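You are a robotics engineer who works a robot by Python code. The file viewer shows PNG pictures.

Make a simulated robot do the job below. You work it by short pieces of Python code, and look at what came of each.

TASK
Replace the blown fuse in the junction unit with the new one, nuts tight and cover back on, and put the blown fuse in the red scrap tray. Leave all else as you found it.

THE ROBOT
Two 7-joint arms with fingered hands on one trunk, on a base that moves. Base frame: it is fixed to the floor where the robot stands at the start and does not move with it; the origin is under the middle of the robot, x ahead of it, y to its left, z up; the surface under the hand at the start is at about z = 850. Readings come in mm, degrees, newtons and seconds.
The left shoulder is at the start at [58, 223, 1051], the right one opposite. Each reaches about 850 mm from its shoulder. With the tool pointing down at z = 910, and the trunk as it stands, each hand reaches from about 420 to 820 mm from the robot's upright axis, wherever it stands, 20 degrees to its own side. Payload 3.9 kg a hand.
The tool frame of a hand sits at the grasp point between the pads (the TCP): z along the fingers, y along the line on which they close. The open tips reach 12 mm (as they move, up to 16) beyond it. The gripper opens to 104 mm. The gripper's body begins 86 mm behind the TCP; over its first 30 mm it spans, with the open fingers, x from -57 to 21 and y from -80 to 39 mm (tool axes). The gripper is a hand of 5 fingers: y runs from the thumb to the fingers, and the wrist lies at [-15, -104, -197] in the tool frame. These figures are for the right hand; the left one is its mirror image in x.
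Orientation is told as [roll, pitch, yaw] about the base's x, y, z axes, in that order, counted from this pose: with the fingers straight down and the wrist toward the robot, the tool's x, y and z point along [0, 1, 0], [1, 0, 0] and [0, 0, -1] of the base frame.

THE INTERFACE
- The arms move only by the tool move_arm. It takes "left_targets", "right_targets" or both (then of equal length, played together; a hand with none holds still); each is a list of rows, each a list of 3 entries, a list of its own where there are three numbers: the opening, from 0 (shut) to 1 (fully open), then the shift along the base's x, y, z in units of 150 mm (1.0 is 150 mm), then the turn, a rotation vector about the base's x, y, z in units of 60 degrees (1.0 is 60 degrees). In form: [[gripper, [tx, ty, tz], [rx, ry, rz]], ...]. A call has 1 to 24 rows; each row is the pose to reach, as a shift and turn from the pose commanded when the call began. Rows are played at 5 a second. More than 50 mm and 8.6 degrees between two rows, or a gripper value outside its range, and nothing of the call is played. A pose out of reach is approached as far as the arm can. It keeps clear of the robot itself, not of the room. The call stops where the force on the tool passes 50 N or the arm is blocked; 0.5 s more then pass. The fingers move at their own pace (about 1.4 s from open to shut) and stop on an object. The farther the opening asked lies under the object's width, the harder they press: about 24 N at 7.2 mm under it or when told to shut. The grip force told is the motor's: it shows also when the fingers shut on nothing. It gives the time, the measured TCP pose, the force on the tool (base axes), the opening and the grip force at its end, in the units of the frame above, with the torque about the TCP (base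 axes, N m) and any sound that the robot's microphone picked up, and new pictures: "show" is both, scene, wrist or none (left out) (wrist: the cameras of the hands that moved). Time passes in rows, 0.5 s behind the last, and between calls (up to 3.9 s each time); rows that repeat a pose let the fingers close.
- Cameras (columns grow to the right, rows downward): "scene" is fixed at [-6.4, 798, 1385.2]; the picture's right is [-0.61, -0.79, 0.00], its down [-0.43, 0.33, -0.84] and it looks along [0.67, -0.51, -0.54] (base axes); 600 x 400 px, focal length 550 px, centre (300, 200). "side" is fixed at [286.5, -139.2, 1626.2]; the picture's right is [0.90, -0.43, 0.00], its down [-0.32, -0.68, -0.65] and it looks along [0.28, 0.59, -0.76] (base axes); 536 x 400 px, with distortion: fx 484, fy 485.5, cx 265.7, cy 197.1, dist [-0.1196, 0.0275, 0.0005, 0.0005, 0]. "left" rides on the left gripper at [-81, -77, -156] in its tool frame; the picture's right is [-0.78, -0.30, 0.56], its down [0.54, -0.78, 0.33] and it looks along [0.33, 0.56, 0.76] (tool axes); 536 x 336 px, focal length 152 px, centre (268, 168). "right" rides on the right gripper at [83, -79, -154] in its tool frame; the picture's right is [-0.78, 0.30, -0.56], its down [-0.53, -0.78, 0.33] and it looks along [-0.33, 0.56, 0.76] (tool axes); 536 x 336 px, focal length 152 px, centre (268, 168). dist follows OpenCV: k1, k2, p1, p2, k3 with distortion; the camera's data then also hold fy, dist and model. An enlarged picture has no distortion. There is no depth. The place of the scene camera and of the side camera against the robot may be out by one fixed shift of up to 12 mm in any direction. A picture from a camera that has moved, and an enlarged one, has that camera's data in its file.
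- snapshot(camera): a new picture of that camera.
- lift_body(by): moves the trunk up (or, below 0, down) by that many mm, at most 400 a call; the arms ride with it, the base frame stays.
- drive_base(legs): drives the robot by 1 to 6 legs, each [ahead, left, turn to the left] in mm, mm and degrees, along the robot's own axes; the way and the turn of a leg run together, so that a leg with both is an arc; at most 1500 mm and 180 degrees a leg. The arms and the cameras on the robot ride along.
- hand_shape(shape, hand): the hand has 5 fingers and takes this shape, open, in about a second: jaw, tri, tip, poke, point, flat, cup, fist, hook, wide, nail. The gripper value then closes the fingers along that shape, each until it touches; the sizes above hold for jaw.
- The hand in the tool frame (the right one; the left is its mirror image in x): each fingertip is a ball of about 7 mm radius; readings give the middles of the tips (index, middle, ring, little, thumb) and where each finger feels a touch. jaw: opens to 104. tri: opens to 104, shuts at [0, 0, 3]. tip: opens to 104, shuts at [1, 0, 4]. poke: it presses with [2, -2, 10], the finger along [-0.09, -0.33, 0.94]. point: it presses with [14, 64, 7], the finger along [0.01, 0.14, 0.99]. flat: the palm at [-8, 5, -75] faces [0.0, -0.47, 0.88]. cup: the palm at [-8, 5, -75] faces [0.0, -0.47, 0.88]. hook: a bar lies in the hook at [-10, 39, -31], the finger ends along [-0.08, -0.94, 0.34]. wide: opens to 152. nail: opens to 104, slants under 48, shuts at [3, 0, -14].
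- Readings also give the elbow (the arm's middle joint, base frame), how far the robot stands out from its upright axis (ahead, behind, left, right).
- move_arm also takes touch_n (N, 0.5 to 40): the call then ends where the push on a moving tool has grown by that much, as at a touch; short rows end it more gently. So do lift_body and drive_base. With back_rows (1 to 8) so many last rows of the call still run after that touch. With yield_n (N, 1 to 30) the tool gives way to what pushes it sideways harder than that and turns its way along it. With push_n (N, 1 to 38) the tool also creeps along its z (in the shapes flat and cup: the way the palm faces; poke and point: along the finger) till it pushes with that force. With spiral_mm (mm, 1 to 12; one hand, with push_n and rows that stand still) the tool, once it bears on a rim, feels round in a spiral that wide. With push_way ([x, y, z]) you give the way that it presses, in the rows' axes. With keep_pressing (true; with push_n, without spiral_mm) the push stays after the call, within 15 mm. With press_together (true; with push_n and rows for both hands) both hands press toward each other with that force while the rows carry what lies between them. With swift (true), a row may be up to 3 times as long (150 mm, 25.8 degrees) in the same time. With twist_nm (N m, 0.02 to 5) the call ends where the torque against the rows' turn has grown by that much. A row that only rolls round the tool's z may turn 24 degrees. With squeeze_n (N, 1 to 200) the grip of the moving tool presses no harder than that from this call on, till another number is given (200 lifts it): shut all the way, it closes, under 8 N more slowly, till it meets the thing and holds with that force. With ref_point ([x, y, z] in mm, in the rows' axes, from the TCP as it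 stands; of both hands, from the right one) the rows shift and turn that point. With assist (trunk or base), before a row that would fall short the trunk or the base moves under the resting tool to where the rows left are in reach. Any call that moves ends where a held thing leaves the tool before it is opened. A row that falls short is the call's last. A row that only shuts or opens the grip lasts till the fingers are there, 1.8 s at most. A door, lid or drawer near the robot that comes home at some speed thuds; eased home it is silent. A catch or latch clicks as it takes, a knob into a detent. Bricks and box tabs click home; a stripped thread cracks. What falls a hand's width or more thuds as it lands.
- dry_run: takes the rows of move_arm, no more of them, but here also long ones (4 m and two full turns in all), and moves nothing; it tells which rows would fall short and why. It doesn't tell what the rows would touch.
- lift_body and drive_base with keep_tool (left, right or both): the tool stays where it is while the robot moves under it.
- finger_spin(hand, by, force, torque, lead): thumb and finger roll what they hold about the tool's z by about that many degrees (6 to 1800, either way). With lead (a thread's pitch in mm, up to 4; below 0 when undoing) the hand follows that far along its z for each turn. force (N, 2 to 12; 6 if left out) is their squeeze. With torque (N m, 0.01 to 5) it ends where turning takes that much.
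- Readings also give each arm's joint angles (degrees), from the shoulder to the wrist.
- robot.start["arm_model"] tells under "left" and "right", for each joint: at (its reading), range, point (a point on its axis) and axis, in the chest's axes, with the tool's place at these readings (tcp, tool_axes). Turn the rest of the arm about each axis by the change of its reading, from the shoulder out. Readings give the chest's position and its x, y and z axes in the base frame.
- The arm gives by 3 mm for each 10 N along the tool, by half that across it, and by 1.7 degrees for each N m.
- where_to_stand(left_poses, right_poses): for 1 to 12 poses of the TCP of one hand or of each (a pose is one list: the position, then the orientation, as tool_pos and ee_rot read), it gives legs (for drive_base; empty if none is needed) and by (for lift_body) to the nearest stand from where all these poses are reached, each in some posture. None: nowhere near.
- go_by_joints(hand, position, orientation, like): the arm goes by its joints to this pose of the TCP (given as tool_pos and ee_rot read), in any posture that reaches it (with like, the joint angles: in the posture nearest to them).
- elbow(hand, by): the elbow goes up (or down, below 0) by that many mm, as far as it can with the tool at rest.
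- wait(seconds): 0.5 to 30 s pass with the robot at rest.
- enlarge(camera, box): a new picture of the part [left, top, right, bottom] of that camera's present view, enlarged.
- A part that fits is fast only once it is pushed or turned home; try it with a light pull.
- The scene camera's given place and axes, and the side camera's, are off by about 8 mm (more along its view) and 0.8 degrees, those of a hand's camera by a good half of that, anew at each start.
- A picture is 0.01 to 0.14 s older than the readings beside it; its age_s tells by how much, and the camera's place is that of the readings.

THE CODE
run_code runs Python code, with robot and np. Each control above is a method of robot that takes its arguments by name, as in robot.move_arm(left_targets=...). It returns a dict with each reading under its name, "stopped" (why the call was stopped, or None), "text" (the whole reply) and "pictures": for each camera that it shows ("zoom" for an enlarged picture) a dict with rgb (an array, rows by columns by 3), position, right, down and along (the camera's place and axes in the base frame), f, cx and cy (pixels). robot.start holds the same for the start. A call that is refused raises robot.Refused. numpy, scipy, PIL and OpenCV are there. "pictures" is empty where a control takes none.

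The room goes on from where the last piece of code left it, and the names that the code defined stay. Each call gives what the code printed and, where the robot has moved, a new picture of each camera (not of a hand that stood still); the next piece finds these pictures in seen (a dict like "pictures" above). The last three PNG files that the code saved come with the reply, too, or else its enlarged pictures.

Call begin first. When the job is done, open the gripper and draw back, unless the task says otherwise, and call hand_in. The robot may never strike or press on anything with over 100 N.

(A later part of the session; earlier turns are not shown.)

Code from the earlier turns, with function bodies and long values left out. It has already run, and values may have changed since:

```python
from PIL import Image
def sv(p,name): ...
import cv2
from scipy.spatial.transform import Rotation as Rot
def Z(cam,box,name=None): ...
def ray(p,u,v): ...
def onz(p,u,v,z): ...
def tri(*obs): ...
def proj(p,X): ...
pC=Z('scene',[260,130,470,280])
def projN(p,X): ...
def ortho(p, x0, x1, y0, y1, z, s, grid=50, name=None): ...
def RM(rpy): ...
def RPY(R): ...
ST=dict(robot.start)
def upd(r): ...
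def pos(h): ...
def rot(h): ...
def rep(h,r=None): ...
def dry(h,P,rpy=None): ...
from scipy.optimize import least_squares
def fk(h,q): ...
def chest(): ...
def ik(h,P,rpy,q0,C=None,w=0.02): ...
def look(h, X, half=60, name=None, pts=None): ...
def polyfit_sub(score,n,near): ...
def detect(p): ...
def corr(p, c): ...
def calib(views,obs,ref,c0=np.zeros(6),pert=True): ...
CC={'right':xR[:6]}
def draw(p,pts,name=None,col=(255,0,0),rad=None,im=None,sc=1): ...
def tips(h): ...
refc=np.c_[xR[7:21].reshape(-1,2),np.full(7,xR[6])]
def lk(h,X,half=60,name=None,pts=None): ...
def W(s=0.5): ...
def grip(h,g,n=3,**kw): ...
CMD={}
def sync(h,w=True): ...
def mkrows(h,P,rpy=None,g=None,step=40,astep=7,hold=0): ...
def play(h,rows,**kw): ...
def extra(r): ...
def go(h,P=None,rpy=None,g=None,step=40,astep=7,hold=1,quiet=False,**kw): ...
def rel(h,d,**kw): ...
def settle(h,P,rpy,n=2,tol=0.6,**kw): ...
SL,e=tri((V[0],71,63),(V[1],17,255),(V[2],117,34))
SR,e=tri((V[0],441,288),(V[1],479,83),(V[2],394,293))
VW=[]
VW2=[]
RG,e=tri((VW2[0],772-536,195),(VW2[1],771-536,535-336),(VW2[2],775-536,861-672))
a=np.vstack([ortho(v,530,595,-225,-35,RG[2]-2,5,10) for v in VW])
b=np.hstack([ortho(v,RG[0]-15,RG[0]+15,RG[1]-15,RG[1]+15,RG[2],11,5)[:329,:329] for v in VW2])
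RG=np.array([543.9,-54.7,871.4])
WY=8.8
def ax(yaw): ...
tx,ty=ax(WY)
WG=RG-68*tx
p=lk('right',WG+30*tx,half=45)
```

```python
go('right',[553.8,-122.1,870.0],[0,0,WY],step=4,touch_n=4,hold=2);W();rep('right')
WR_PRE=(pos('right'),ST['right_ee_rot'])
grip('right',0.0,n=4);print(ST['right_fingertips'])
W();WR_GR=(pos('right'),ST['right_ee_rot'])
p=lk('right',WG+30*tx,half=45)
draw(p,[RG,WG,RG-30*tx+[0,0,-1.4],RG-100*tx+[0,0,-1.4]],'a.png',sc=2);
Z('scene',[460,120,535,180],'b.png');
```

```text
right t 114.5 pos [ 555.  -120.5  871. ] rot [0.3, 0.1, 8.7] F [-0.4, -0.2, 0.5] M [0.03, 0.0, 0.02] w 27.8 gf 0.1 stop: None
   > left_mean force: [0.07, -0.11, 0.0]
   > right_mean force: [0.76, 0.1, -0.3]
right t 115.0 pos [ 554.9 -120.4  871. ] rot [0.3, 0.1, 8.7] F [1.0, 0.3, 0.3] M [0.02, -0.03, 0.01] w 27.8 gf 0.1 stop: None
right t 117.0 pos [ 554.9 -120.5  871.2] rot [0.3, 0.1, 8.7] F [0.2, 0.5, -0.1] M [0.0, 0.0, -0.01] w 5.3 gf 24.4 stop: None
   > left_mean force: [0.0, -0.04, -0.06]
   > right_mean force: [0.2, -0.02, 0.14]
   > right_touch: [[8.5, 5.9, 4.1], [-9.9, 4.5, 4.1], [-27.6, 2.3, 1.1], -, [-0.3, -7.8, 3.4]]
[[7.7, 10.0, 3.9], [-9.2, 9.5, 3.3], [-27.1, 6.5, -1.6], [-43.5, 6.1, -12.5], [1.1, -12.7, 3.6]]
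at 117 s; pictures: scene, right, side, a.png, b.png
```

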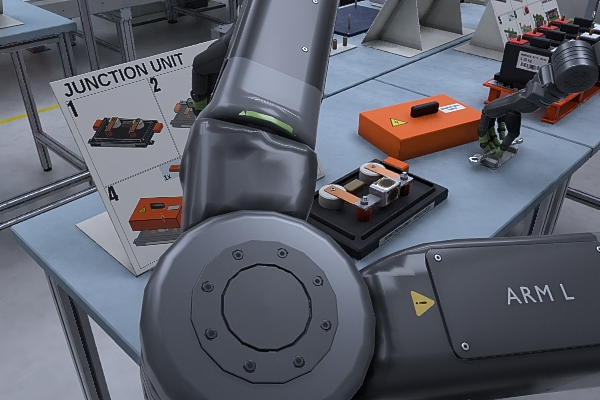

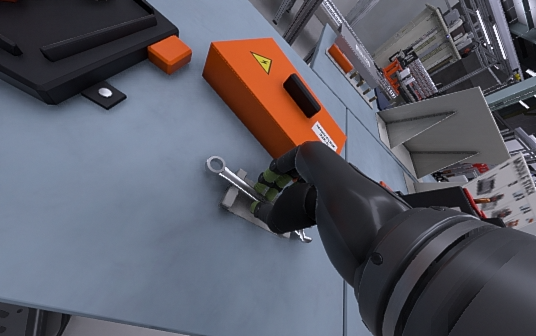

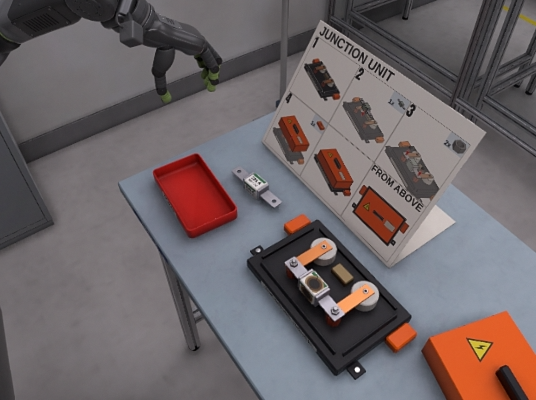

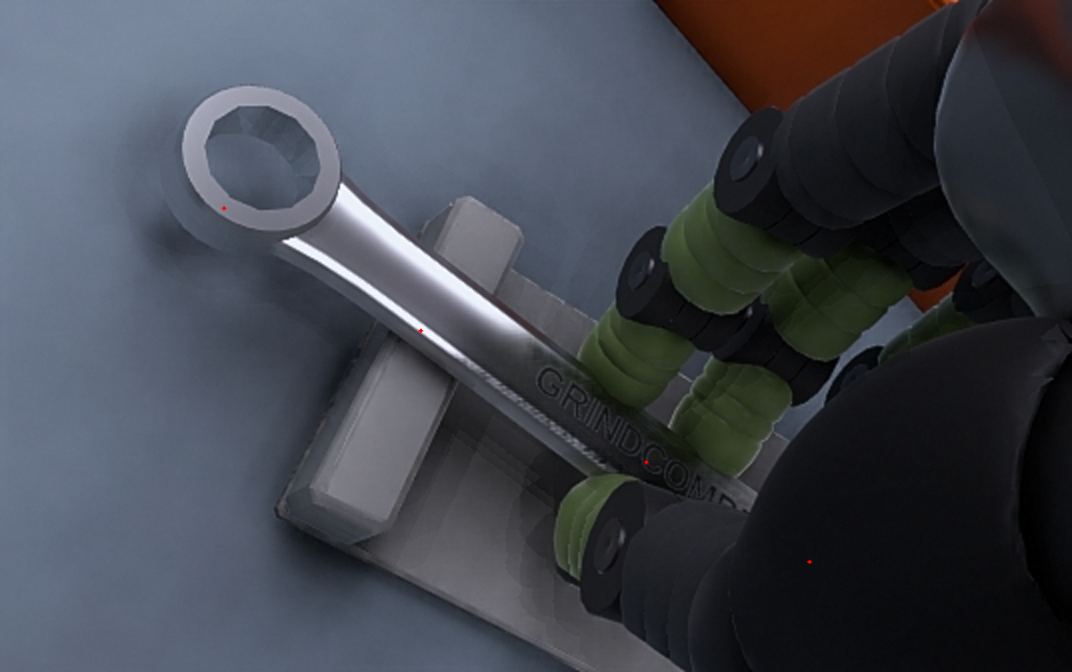

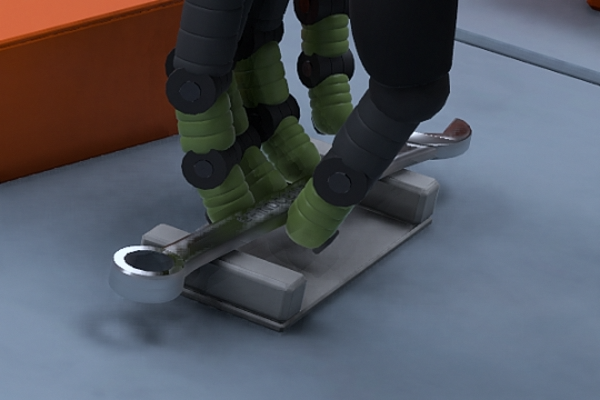

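```python
rel('right',[0,0,25],step=5,hold=2);W();rep('right')
def fit_ring(p,X0,R=10.2,name=None):
    pass
Xr=pos('right')+rot('right')@[67,8,0]
p=lk('right',Xr,half=15);pw=lk('right',Xr-30*tx,half=45)
ps=Z('scene',[455,105,545,175],'b.png')
Image.fromarray(np.hstack([p['rgb'],pw['rgb']])).save('a.png')
print(p['f'],p['cx'],p['cy'])
```

```text
right t 119.1 pos [ 554.8 -121.5  895.6] rot [0.4, 0.2, 8.9] F [0.1, 0.1, -0.3] M [0.02, -0.02, 0.02] w 5.5 gf 23.5 stop: None
   > left_mean force: [-0.22, 0.17, 0.03]
   > right_mean force: [-0.02, -0.11, -0.75]
   > right_touch: [[2.1, 7.1, 3.1], [-10.4, 4.4, 2.5], [-26.3, -1.4, 1.8], -, [-0.2, -7.2, 3.2]]
right t 119.6 pos [ 554.9 -121.4  895.6] rot [0.4, 0.2, 8.9] F [-0.5, -0.2, -0.4] M [0.03, -0.02, 0.01] w 5.1 gf 23.8 stop: None
905.4 524.1 203.7
at 120 s; pictures: scene, right, side, b.png, a.png
```

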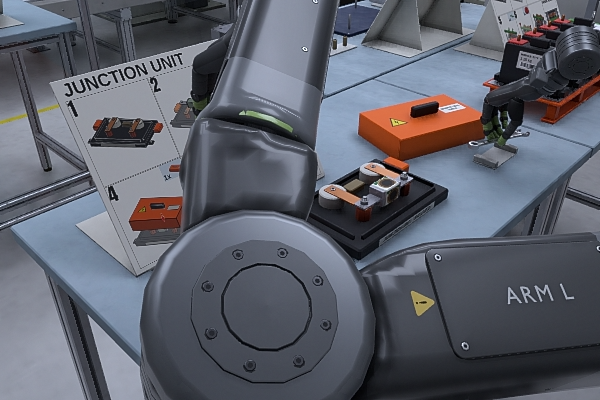

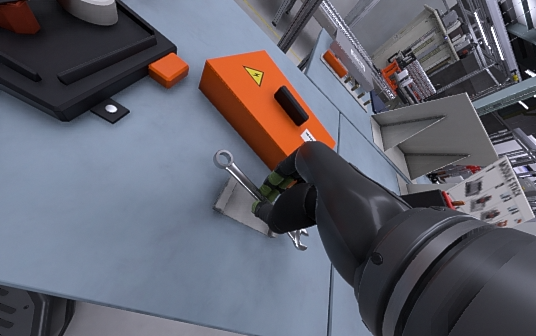

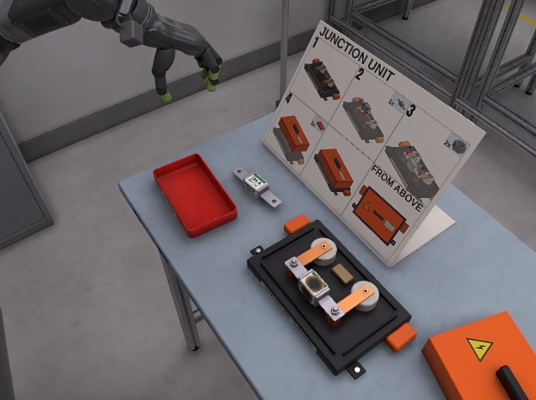

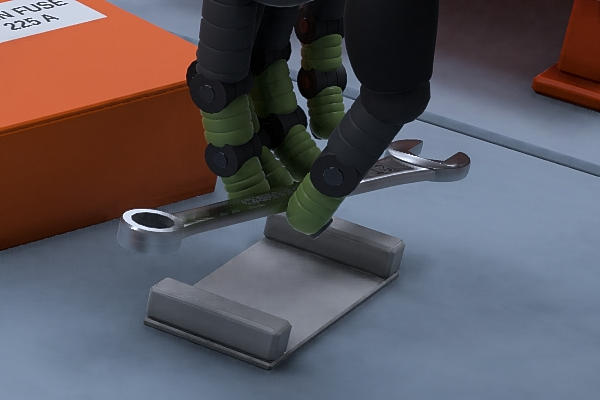

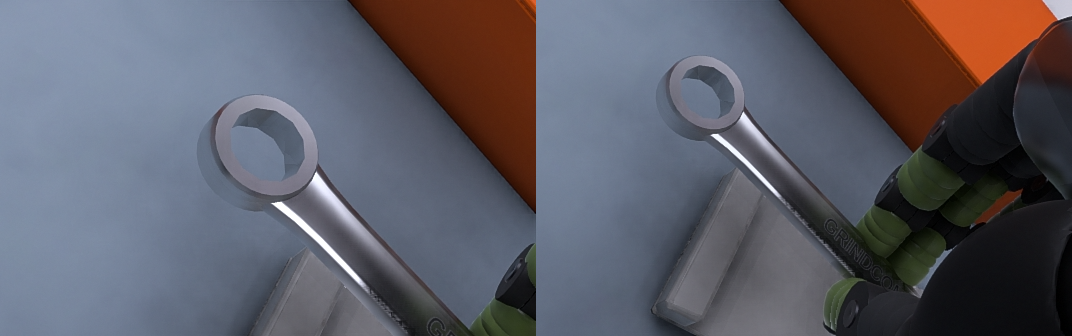

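```python
zt=pos('right')[2]+0.5
c=onz(p,267,146,zt);print(c,rot('right').T@(c-pos('right')))
ortho(pw,535,600,-140,-40,zt,8,10,'a.png');
print(np.array(seen['right']['position']))
ph=corr(seen['right'],CC['right']);print(onz(ph,299,240,zt-1))
```

```text
[565.1 -55.5 896.1] [63.5 20.2 -0.1]
[ 466.1  -52.6 1050. ]
[ 543.4 -195.   895.1]
at 120 s; pictures: a.png
```

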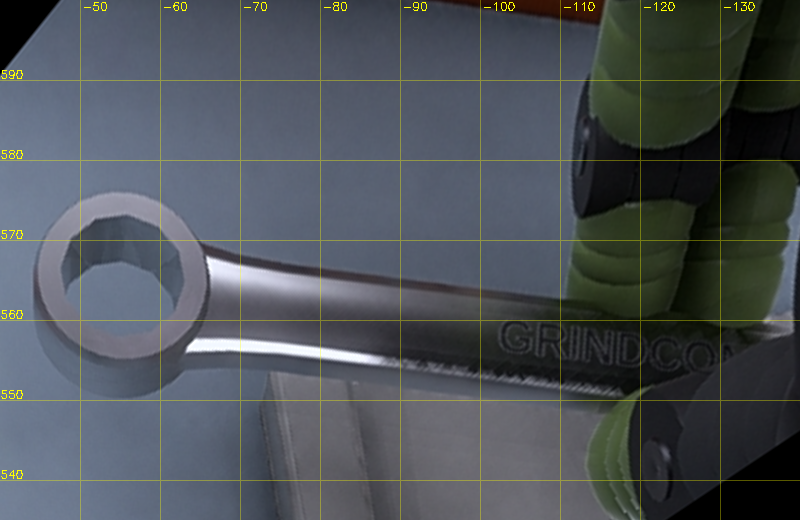

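```python
go('right',CMD['right'][0]+[-1,0,-8],[0,0,WY+16.5],astep=4,hold=2);W()
pw=lk('right',RG-40*tx+[0,0,15],half=50);ortho(pw,520,590,-150,-35,pos('right')[2]+1,7,10,'a.png')
Z('scene',[455,105,545,175],'b.png');print(ST['right_joint angles'])
```

```text
right t 121.5 pos [ 554.6 -120.4  887.6] rot [0.0, 0.2, 25.3] F [0.7, -1.0, -0.1] M [-0.01, -0.07, 0.01] w 0.0 gf 24.3 stop: None
   > left_mean force: [-0.03, -0.1, -0.15]
   > right_mean force: [-0.06, 0.08, -0.85]
   > right_touch: [[10.8, 8.4, -23.5], -, -, -, [-2.0, 1.7, -21.9]]
[102.1, 59.2, -117.1, 90.8, -89.9, 34.3, -172.7]
at 122 s; pictures: scene, right, side, a.png, b.png
```

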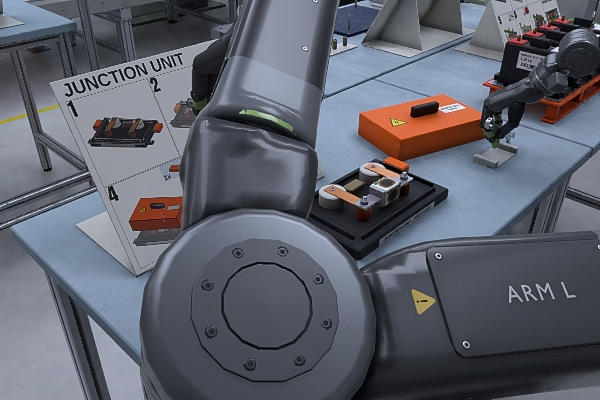

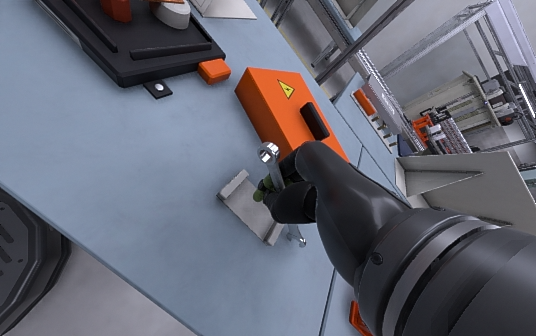

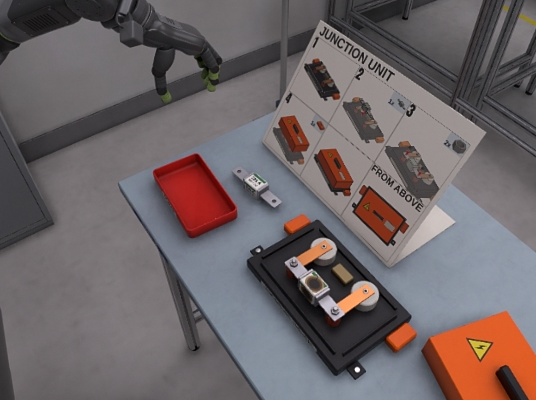

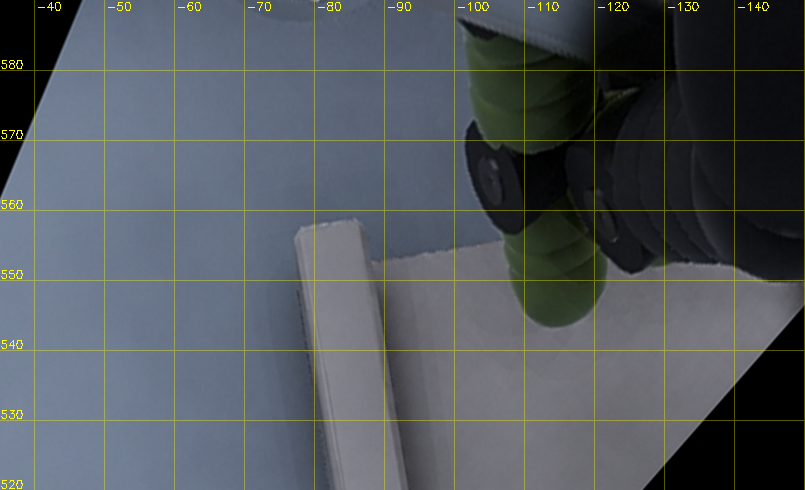

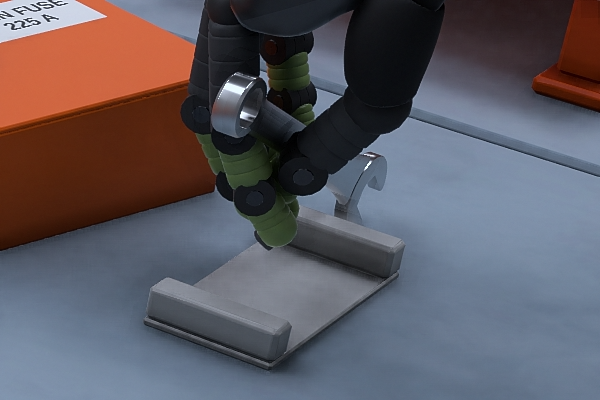

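```python
W();rep('right');print(ST['right_fingertips'])
pa=corr(Z('right',[225,125,345,260],'a.png'),CC['right'])
ps2=Z('scene',[465,100,535,170],'b.png')
print(pa['rgb'].shape,ps2['rgb'].shape)
```

```text
right t 122.5 pos [ 554.6 -120.4  887.8] rot [0.0, 0.2, 25.3] F [0.2, 0.9, -0.3] M [-0.01, 0.02, 0.04] w 0.0 gf 23.8 stop: None
[[5.3, -2.0, 1.0], [-11.3, 2.4, 3.9], [-27.0, 3.1, -2.2], [-41.2, 2.4, -12.3], [-1.9, 9.2, -3.9]]
(336, 536, 3) (400, 600, 3)
at 123 s; pictures: scene, side, a.png, b.png
```

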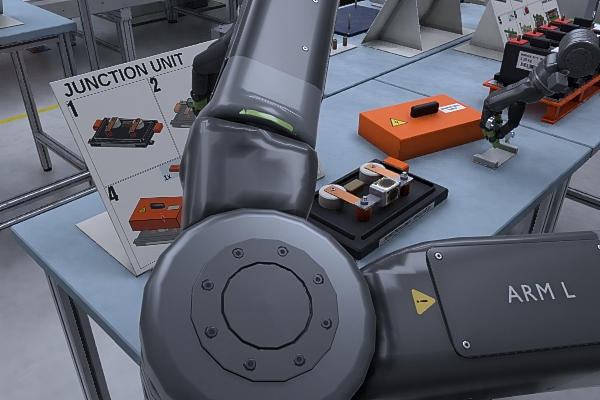

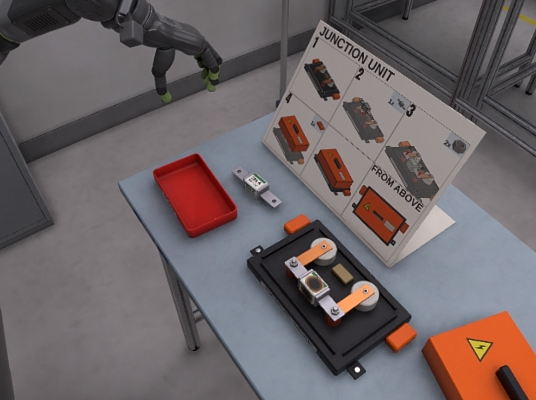

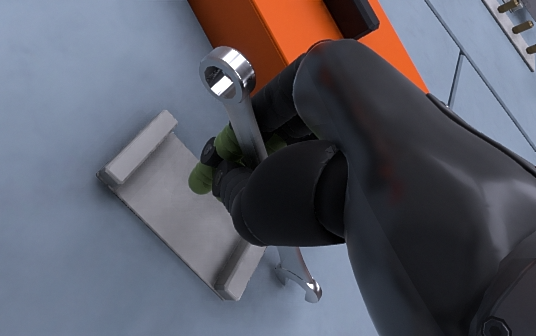

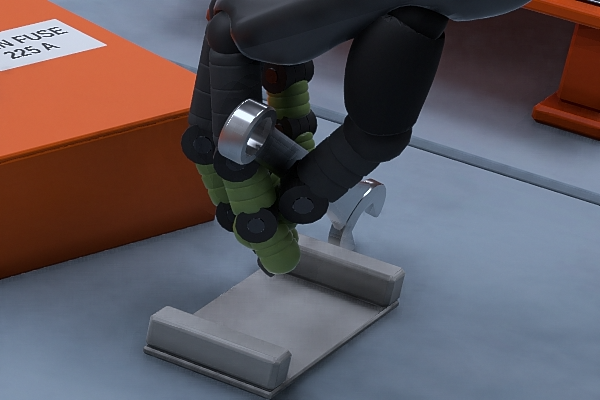

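```python
s1=Z('scene',[340,155,430,225]);s2=Z('scene',[460,120,535,180])
oc=detect(pC) 
print(oc)
obsS=[(s1,SL,(184,240)),(s1,SR,(411,101)),(s2,RG,(176,269)),(s2,[561.2,-173.7,869.7],(369,150)),(s2,[550.7,-103.5,870.5],(260,219)),(pC,refc[6],(431,65)),(pC,refc[5],(395,50))]
obsS+=[(pC,refc[i],uv) for i,uv in oc if i<3]
def f(c): return np.r_[np.concatenate([(proj(corr(p,c),X)-uv)/2 for p,X,uv in obsS]),c/[10,10,15,1,1,1]]
s=least_squares(f,np.zeros(6),loss='soft_l1');print(s.x,(s.fun[:-6]*2).reshape(-1,2));CC['scene']=s.x
q=corr(ps2,CC['scene'])
for n,a,b in [('ring',(226,73),(248,131)),('jaw low',(283,277),(340,243)),('jaw top',(313,292),(378,192))]:
    X,e=tri((pa,*a),(q,*b));print(n,X,e,rot('right').T@(X-pos('right')))
```

```text
[(2, array([275.6, 155.7], dtype=float32)), (0, array([238.7, 177.4], dtype=float32)), (1, array([217.9, 147.3], dtype=float32))]
[-1.3  5.  -9.1  0.2 -0.6 -0.6] [[ 0.3 -0.9]
 [ 1.1  2.3]
 [-0.   1.1]
 [ 0.4 -1.5]
 [-1.   0.3]
 [ 0.5 -1.6]
 [-0.3 -0.9]
 [-0.3  0.2]
 [-0.6  0.2]
 [-0.8  0.2]]
ring [551.7 -80.4 943.5] [1.0, 1.0] [ 37.4  14.3 -55.8]
jaw low [ 581.  -205.3  851.5] [0.7, 0.7] [-88.1 -12.3  36.3]
jaw top [ 576.4 -213.1  873.4] [0.7, 0.7] [-93.1 -19.9  14.5]
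at 123 s; pictures: 208_zoom.png, 209_zoom.png
```

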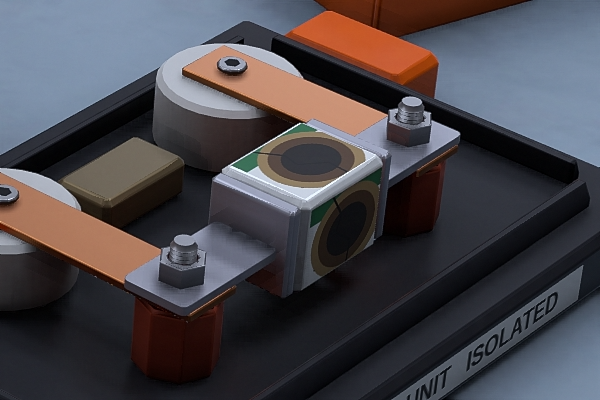

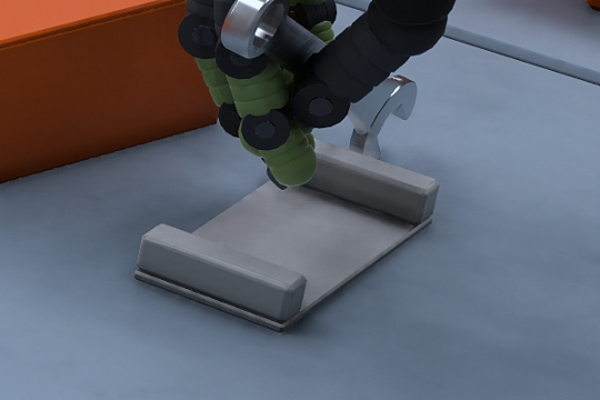

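```python
def unit(v): v=np.array(v,float);return v/np.linalg.norm(v)
Rh=rot('right');Ph=pos('right')
a_w=unit([555.5-576.5,-80.4+199,944.3-866]);n_w=-unit(np.cross(a_w,[-4.6,-7.8,21.9]))
ring_t=Rh.T@(np.array([555.5,-80.2,944.3])-Ph);a_t=Rh.T@a_w;n_t=Rh.T@n_w
def handfor(a,n,ringW,a_t,n_t,ring_t):
    A=np.c_[a,n,np.cross(a,n)];B=np.c_[a_t,n_t,np.cross(a_t,n_t)];R=A@B.T
    return np.array(ringW)-R@ring_t,R
for lean in (0,15,25,35):
    n=-ty*np.cos(np.radians(lean))+np.array([0,0,1])*np.sin(np.radians(lean))
    P,R=handfor(tx,n,[544,-55,900],a_t,n_t,ring_t)
    print(lean,P,RPY(R),(P+np.array(ST['right_fingertips'])@R.T).round(0).tolist())
    print(ik('right',P,RPY(R),np.array(ST['right_joint angles'])))
rel('right',[0,0,22],step=6,hold=2)
pa=corr(Z('right',[225,125,345,260],'a.png'),CC['right'])
ps2=Z('scene',[465,90,535,160],'b.png')
```

```text
0 [ 539.6 -120.3  877. ] [-28.6  22.9  22.5] [[535.0, -118.0, 875.0], [547.0, -130.0, 878.0], [556.0, -138.0, 889.0], [564.0, -143.0, 904.0], [549.0, -116.0, 877.0]]
(array([  98.3,   44.3, -112.4,   91.9, -116.5,   67.8, -160.3]), np.float64(0.003258329682909448), np.float64(11.713326242923898), array([ 271.4, -248.7, 1178.5]))
15 [ 534.3 -121.1  881.5] [-24.1  37.4  24.8] [[529.0, -119.0, 880.0], [542.0, -131.0, 881.0], [554.0, -138.0, 890.0], [565.0, -143.0, 902.0], [543.0, -117.0, 879.0]]
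(array([ 108.9,   31.9, -131.5,   79.8,  -90.1,   65.2, -172. ]), np.float64(5.305178530164439), np.float64(2.6915358830592595e-11), array([ 303.1, -193.3, 1229.1]))
25 [ 531.4 -121.6  885.2] [-20.1  47.   27.5] [[526.0, -119.0, 885.0], [538.0, -131.0, 884.0], [552.0, -139.0, 891.0], [565.0, -143.0, 901.0], [540.0, -118.0, 881.0]]
(array([ 105.4,   30.6, -126.4,   78. ,  -90. ,   74.9, -172. ]), np.float64(36.31408034721549), np.float64(4.086473381903488e-10), array([ 310.3, -186.1, 1214.1]))
35 [ 529.2 -121.9  889.4] [-14.3  56.3  32. ] [[524.0, -119.0, 890.0], [536.0, -132.0, 887.0], [550.0, -139.0, 892.0], [565.0, -143.0, 900.0], [537.0, -118.0, 884.0]]
(array([ 101.5,   29.6, -120.7,   75.9,  -90. ,   84.6, -172. ]), np.float64(66.71021231247555), np.float64(2.066798288069549e-09), array([ 316.1, -179.9, 1196.8]))
right t 123.5 pos [ 554.1 -122.6  900.6] rot [0.0, 0.3, 24.7] F [-0.3, 0.4, -0.3] M [-0.02, -0.02, -0.02] w 0.0 gf 24.1 stop: None
   > right hand out of reach, approached as far as the arm can: row 3 (row 3: joint 7 at its end (1 is at the shoulder); short by 5.0 mm and 0.0 degrees)
at 124 s; pictures: scene, right, side, a.png, b.png
```

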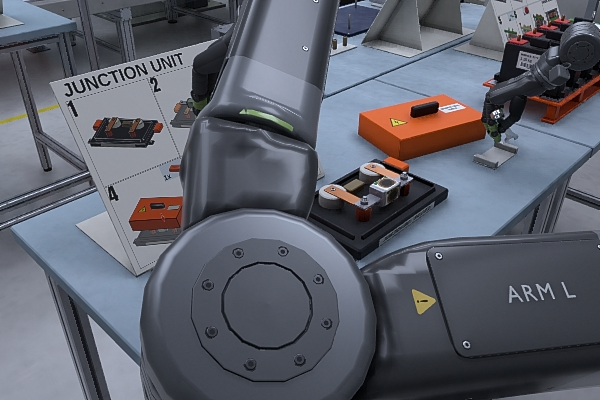

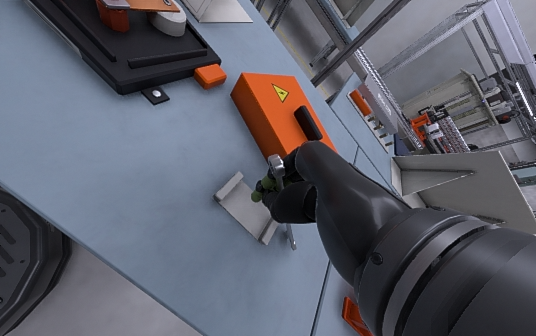

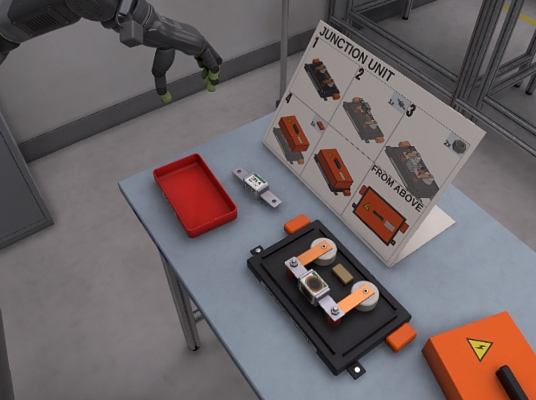

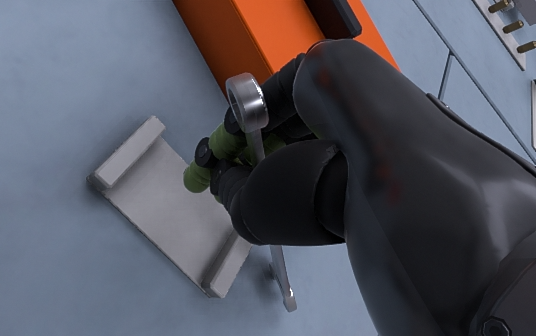

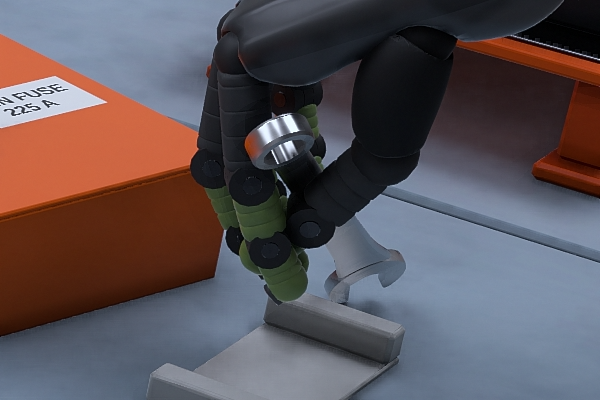

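```python
W();rep('right');print(ST['right_fingertips']);extra(ST)
pa1=corr(Z('right',[255,145,305,200]),CC['right']);pa2=corr(Z('right',[270,210,320,266]),CC['right'])
Image.fromarray(np.hstack([pa1['rgb'],pa2['rgb']])).save('a.png')
ps2=corr(Z('scene',[465,90,535,160],'b.png'),CC['scene'])
Image.fromarray(cv2.resize(ps2['rgb'][90:330,200:440],None,fx=3,fy=3,interpolation=cv2.INTER_CUBIC)).save('b.png')
```

```text
right t 124.0 pos [ 554.2 -122.8  900.5] rot [0.0, 0.3, 24.7] F [0.0, 0.4, -0.2] M [-0.01, 0.0, -0.02] w 0.0 gf 23.7 stop: None
[[8.8, -1.6, 1.8], [-9.5, 1.0, 3.6], [-27.0, 3.1, -2.2], [-42.1, 7.0, -11.2], [0.4, 9.6, -3.9]]
   > left_mean force: [-0.07, 0.15, 0.47]
   > right_mean force: [0.19, 0.35, -0.48]
at 124 s; pictures: scene, side, a.png, b.png
```

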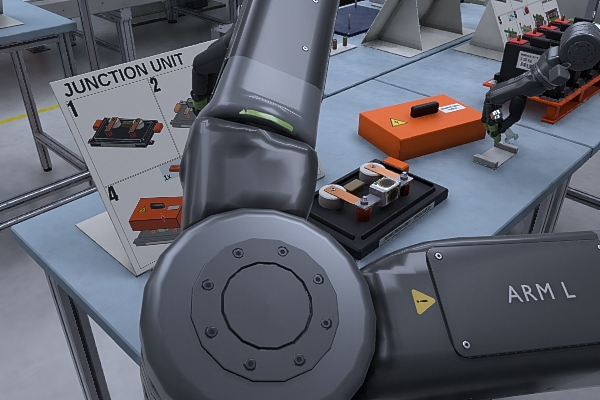

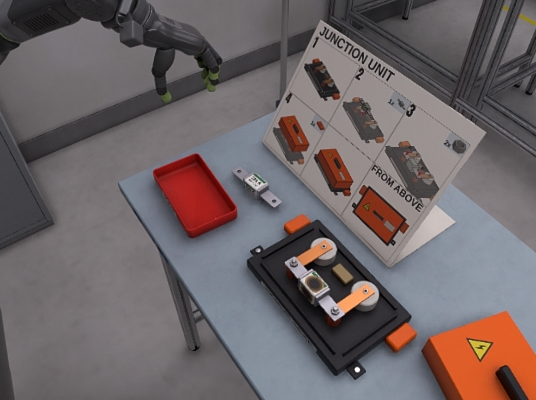

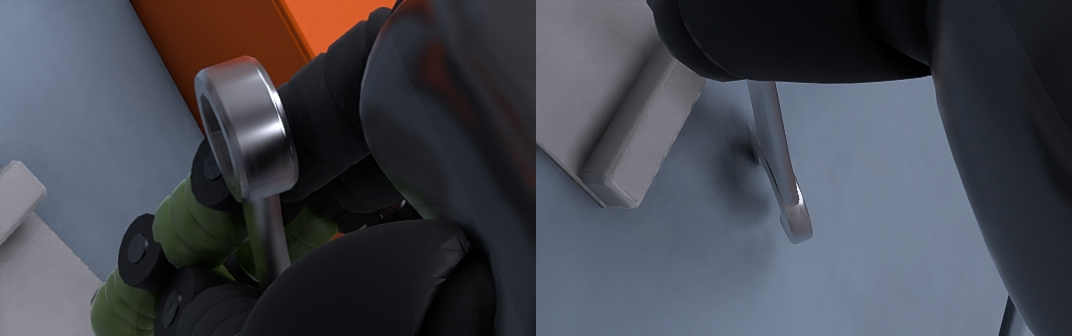

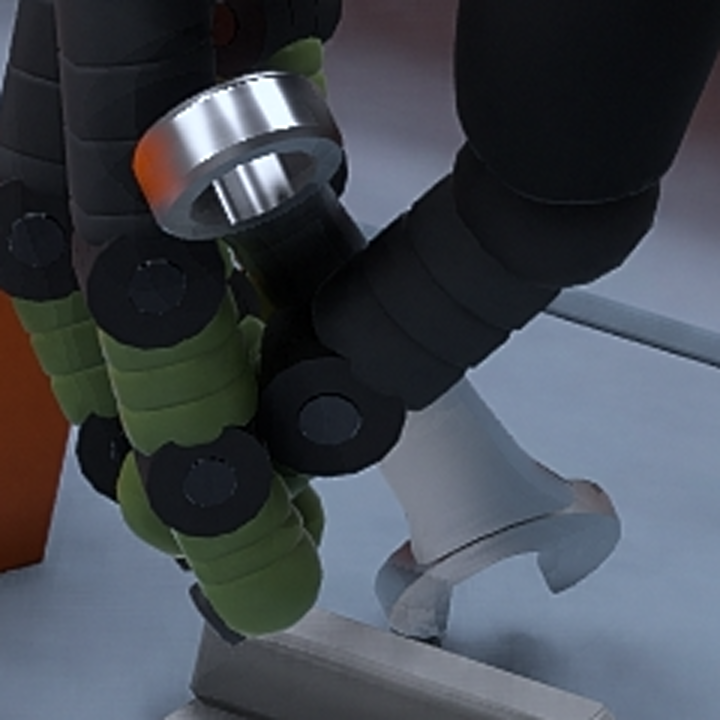

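```python
Rg,e=tri((pa1,246,126),(ps2,280,141.7));print(Rg,e)
T1,e=tri((pa2,222,163),(ps2,341.7,302.3));print(T1,e,np.linalg.norm(T1-Rg))
T2,e=tri((pa2,261,240),(ps2,384.3,286.7));print(T2,e,np.linalg.norm(T2-Rg),np.linalg.norm(T1-T2))
th=np.radians(np.arange(0,360,15))
outline=[(10.2*np.cos(a),10.2*np.sin(a),z) for a in th for z in(-4,4)]+[(149.3+14.5*np.cos(a),.4+14.5*np.sin(a),0) for a in th[4:23]]+[(159,10.8,0),(163.7,-4.6,0)]+[(s,t*(5+s/100),0) for s in range(15,135,8) for t in(-1,1)]
outline=np.array(outline)
ims=[]
for A,B in(((222,163,341.7,302.3),(261,240,384.3,286.7)),((261,240,384.3,286.7),(222,163,341.7,302.3))):
    def f(x):
        R=Rot.from_rotvec(x[3:]).as_matrix();T=lambda v:x[:3]+R@np.array(v)
        return np.r_[proj(pa1,T([0,0,0]))-(246,126),proj(ps2,T([0,0,0]))-(280,141.7),proj(pa2,T([159,10.8,0]))-A[:2],proj(ps2,T([159,10.8,0]))-A[2:],proj(pa2,T([163.7,-4.6,0]))-B[:2],proj(ps2,T([163.7,-4.6,0]))-B[2:]]
    s=min((least_squares(f,np.r_[Rg,Rot.random(random_state=k).as_rotvec()]) for k in range(8)),key=lambda s:s.cost)
    R=Rot.from_rotvec(s.x[3:]).as_matrix()
    with np.printoptions(precision=2): print(s.cost,s.x[:3],'axis',R[:,0],'top',R[:,2])
    ims.append(draw(ps2,s.x[:3]+outline@R.T,sc=2)[180:660,400:880])
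Image.fromarray(np.hstack(ims)).save('a.png')
```

```text
[552.7 -95.8 955.8] [0.6, 0.6]
[ 584.5 -213.9  846.4] [1.3, 1.3] 164.14512393786205
[ 579.9 -235.4  848.3] [2.2, 2.2] 178.3074130454351 22.04589139984305
270.663940308944 [554.55 -96.51 954.29] axis [ 0.13 -0.77 -0.62] top [ 0.83 -0.25  0.49]
485.0126931834253 [554.24 -96.5  954.59] axis [ 0.16 -0.75 -0.64] top [-0.79  0.3  -0.54]
at 124 s; pictures: a.png
```

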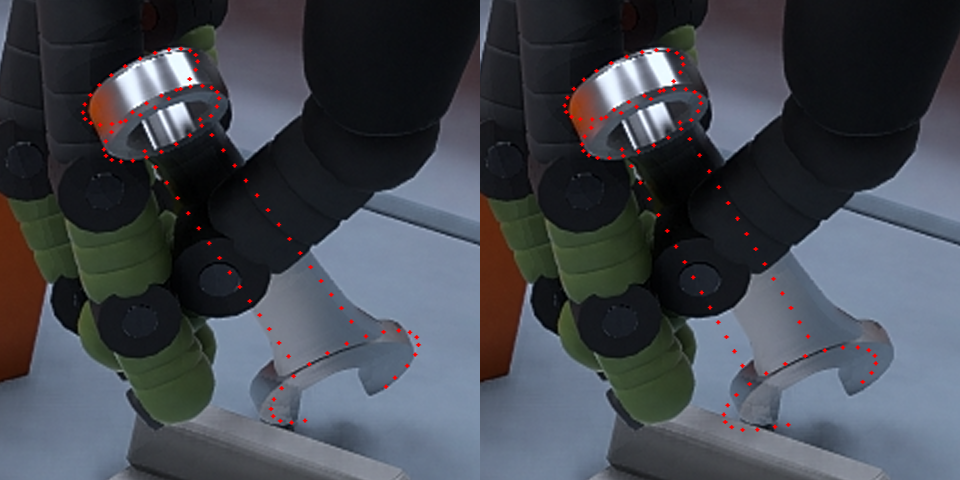

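```python
sync('right')
go('right',[553,-119,882],[0,0,18],step=3,astep=1.5,touch_n=3,hold=2)
a=Z('scene',[465,100,535,170])
go('right',[552.5,-118,868],[0,0,13],step=3,astep=1.5,touch_n=3,hold=2)
b=Z('scene',[465,110,535,180]);c=Z('right',[205,135,345,260])
Image.fromarray(np.hstack([a['rgb'],b['rgb']])).save('a.png');sv(c,'b.png');print(ST['right_fingertips'])
```

```text
right t 126.6 pos [ 551.1 -118.   882.5] rot [0.0, 0.0, 18.5] F [0.4, 0.6, 0.0] M [-0.04, 0.02, 0.01] w 0.0 gf 23.5 stop: None
   > left_mean force: [-0.16, -0.56, -0.04]
   > right_mean force: [0.21, 0.04, 0.05]
   > right_touch: [-, -, -, [-39.9, -4.0, -9.3], [-3.3, -0.1, -30.3]]
right t 128.5 pos [ 550.7 -116.8  867.4] rot [0.2, -0.2, 13.3] F [0.7, -0.8, 0.0] M [0.02, -0.03, 0.04] w 0.0 gf 11.0 stop: None
   > left_mean force: [-0.01, -0.01, 0.19]
   > right_mean force: [-0.1, 0.12, -0.33]
   > right_touch: [-, -, -, -, [-3.2, -4.0, -34.7]]
[[6.5, -0.8, 3.1], [-11.2, 0.9, 3.8], [-27.1, 5.3, -1.4], [-41.8, 0.9, -11.5], [-0.7, 8.7, -3.2]]
at 129 s; pictures: scene, right, side, a.png, b.png
```

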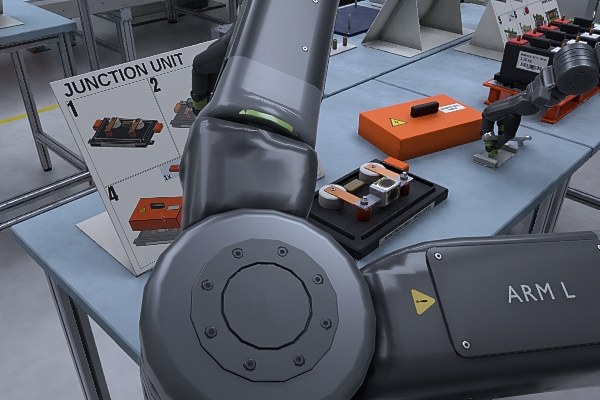

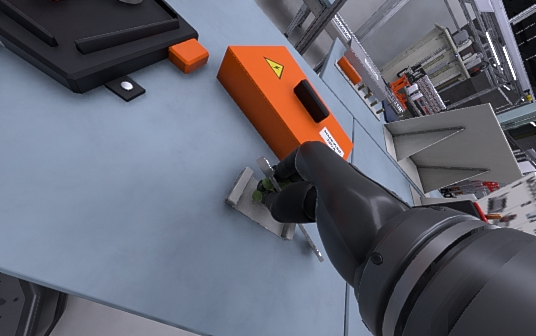

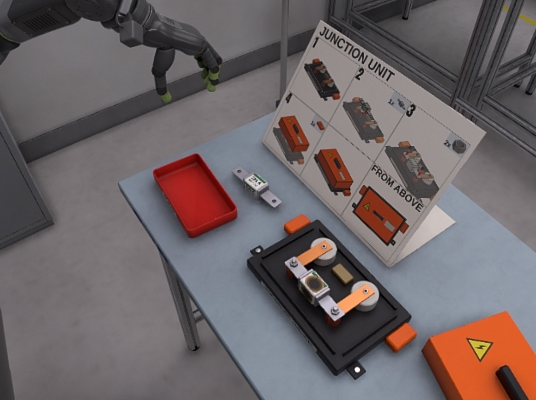

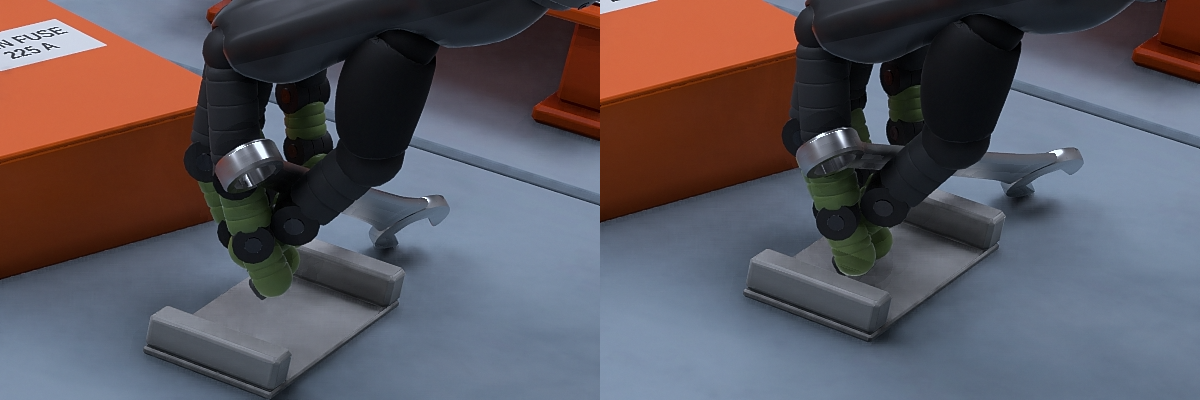

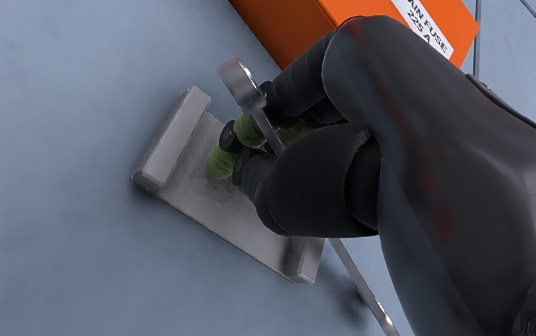

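```python
cb=corr(b,CC['scene']);cc=corr(c,CC['right'])
Rg,e=tri((cc,243,86),(cb,228,152));print(Rg,e)
print(onz(cb,425,197,850),onz(cb,478,170,862))
print(tri((cb,467,158),(cc,390,328)))
Z('right',[280,215,350,275],'a.png');
```

```text
[556.  -86.9 909.2] [0.6, 0.6]
[ 558.5 -226.5  850. ] [ 547.4 -239.4  862. ]
(array([ 547.2, -231.5,  869.3]), [1.2, 1.2])
at 129 s; pictures: a.png
```

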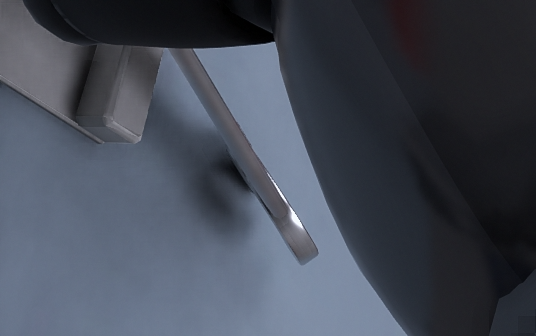

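```python
rel('right',[-2,11,1],step=2,touch_n=3,hold=2)
a=Z('scene',[465,110,535,180])
rows=[[g,[0,0,0],[0,0,0]] for g in np.linspace(0.035,0.35,10).tolist() for _ in range(2)]
r=play('right',rows);rep('right');extra(r)
b=Z('scene',[465,110,535,180]);c=Z('right',[185,135,345,260])
Image.fromarray(np.hstack([a['rgb'],b['rgb']])).save('a.png');sv(c,'b.png');print(ST['right_fingertips'])
```

```text
right t 130.3 pos [ 551.  -106.2  867.6] rot [0.2, -0.2, 13.3] F [-1.1, 0.4, -0.7] M [0.0, 0.0, -0.01] w 0.0 gf 11.3 stop: None
   > left_mean force: [-0.21, -0.31, 0.03]
   > right_mean force: [0.1, 0.26, -0.28]
   > right_touch: [-, -, -, -, [-2.7, -3.7, -33.7]]
right t 136.5 pos [ 551.  -106.5  867.8] rot [0.2, -0.2, 13.2] F [1.3, -2.1, 0.0] M [-0.02, 0.0, 0.01] w 36.5 gf 0.0 stop: None
   > left_mean force: [-0.01, 0.0, -0.02]
   > right_mean force: [-0.07, -0.22, -0.1]
   > right_touch: [[12.4, 26.2, 3.9], -, -, -, -]
[[6.8, 26.9, 4.7], [-10.9, 24.1, 3.2], [-28.2, 25.8, 0.1], [-43.3, 27.2, -12.2], [-1.3, -25.3, 3.2]]
at 136 s; pictures: scene, right, side, a.png, b.png
```

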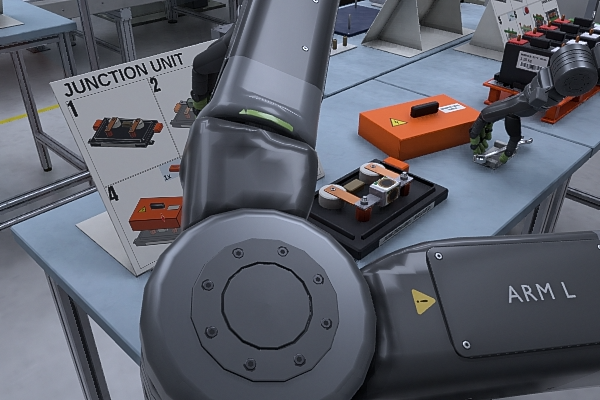

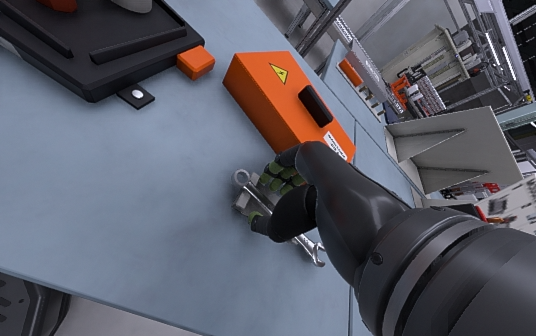

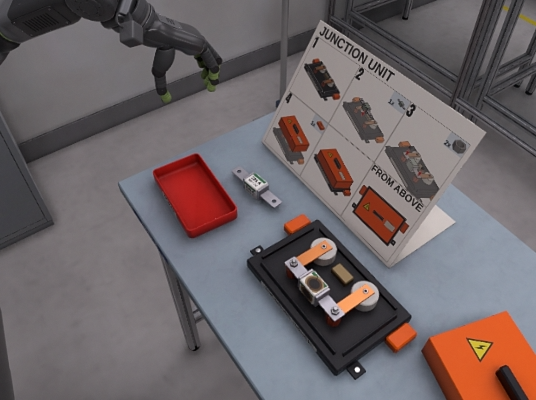

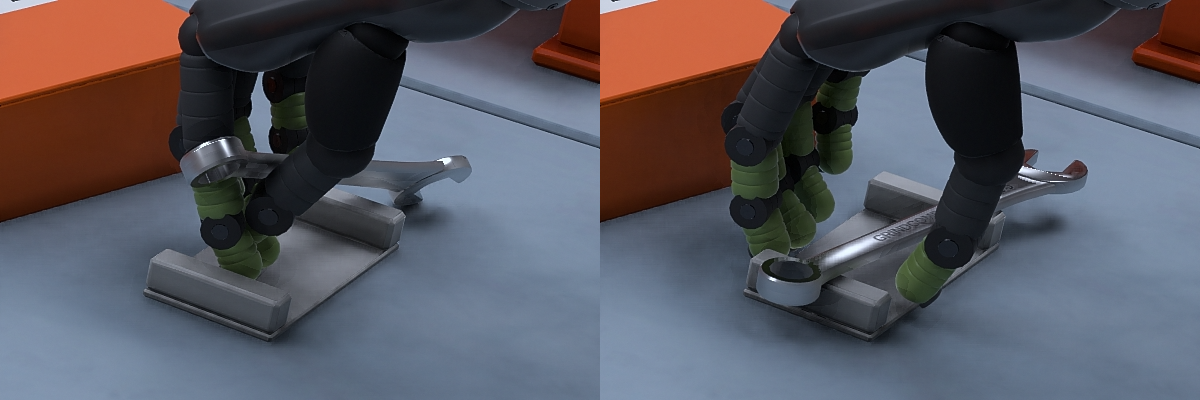

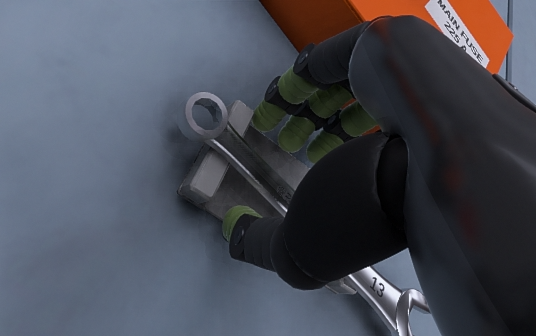

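```python
sync('right')
rel('right',[0,-4,0],quiet=True);rel('right',[0,0,45],step=10,quiet=True)
go('right',[550,-120,925],[0,0,-25],hold=2)
ims=[]
for sh in('jaw','tri','tip','nail'):
    r=upd(robot.hand_shape(shape=sh,hand='right'))
    grip('right',0.115,n=3);print(sh,ST['right_fingertips'])
    sc=corr(seen['scene'],CC['scene']);u,v=proj(sc,pos('right'))
    ims.append(Z('scene',[int(u-35),int(v-45),int(u+35),int(v+20)])['rgb'][:390,100:500])
Image.fromarray(np.vstack([np.hstack(ims[:2]),np.hstack(ims[2:])])).save('a.png')
```

```text
right t 140.9 pos [ 549.5 -120.2  925.4] rot [-0.4, 0.1, -25.0] F [-0.8, -0.5, -0.8] M [-0.02, 0.01, 0.01] w 37.2 gf 0.2 stop: None
   > left_mean force: [-0.26, -0.3, -0.26]
   > right_mean force: [-0.27, -0.22, 0.02]
right t 144.5 pos [ 549.3 -120.1  925.1] rot [-0.6, 0.1, -25.0] F [0.2, 0.5, -0.6] M [0.02, -0.03, 0.02] w 10.1 gf 0.1 stop: None
   > left_mean force: [-0.12, -0.03, 0.13]
   > right_mean force: [-0.12, -0.15, -0.09]
jaw [[5.6, 13.5, 3.4], [-11.0, 12.9, 4.3], [-28.0, 13.2, 1.2], [-42.9, 15.3, -11.1], [0.2, -13.9, 3.0]]
right t 148.0 pos [ 549.3 -120.1  925.1] rot [-0.6, 0.1, -25.0] F [0.1, 0.2, -0.8] M [0.0, 0.01, 0.0] w 12.3 gf 0.1 stop: None
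   > left_mean force: [0.05, 0.06, 0.1]
   > right_mean force: [-0.05, 0.03, -0.02]
tri [[8.9, 12.3, 4.5], [-9.0, 13.4, 4.3], [-24.6, -6.5, -54.5], [-36.9, -7.8, -62.3], [0.3, -13.9, 2.3]]
right t 151.0 pos [ 549.3 -120.1  925.1] rot [-0.6, 0.1, -25.0] F [1.1, -0.5, -0.2] M [-0.01, 0.0, -0.01] w 10.5 gf 0.1 stop: None
   > left_mean force: [0.01, -0.16, 0.13]
   > right_mean force: [0.13, -0.04, 0.01]
tip [[1.0, 12.4, 4.5], [-8.7, -3.6, -46.7], [-24.6, -6.5, -54.5], [-36.3, -7.7, -62.1], [-1.0, -13.9, 3.0]]
right t 154.7 pos [ 549.3 -120.1  925.1] rot [-0.6, 0.1, -25.0] F [-0.4, -1.0, 0.0] M [-0.02, -0.01, -0.01] w 13.0 gf 0.2 stop: None
   > left_mean force: [-0.04, -0.06, 0.1]
   > right_mean force: [0.21, 0.14, 0.06]
nail [[3.4, 12.6, -14.4], [-8.7, -3.6, -46.7], [-24.6, -6.5, -54.5], [-36.3, -7.7, -62.1], [2.4, -14.4, -14.6]]
at 155 s; pictures: scene, right, side, a.png
```

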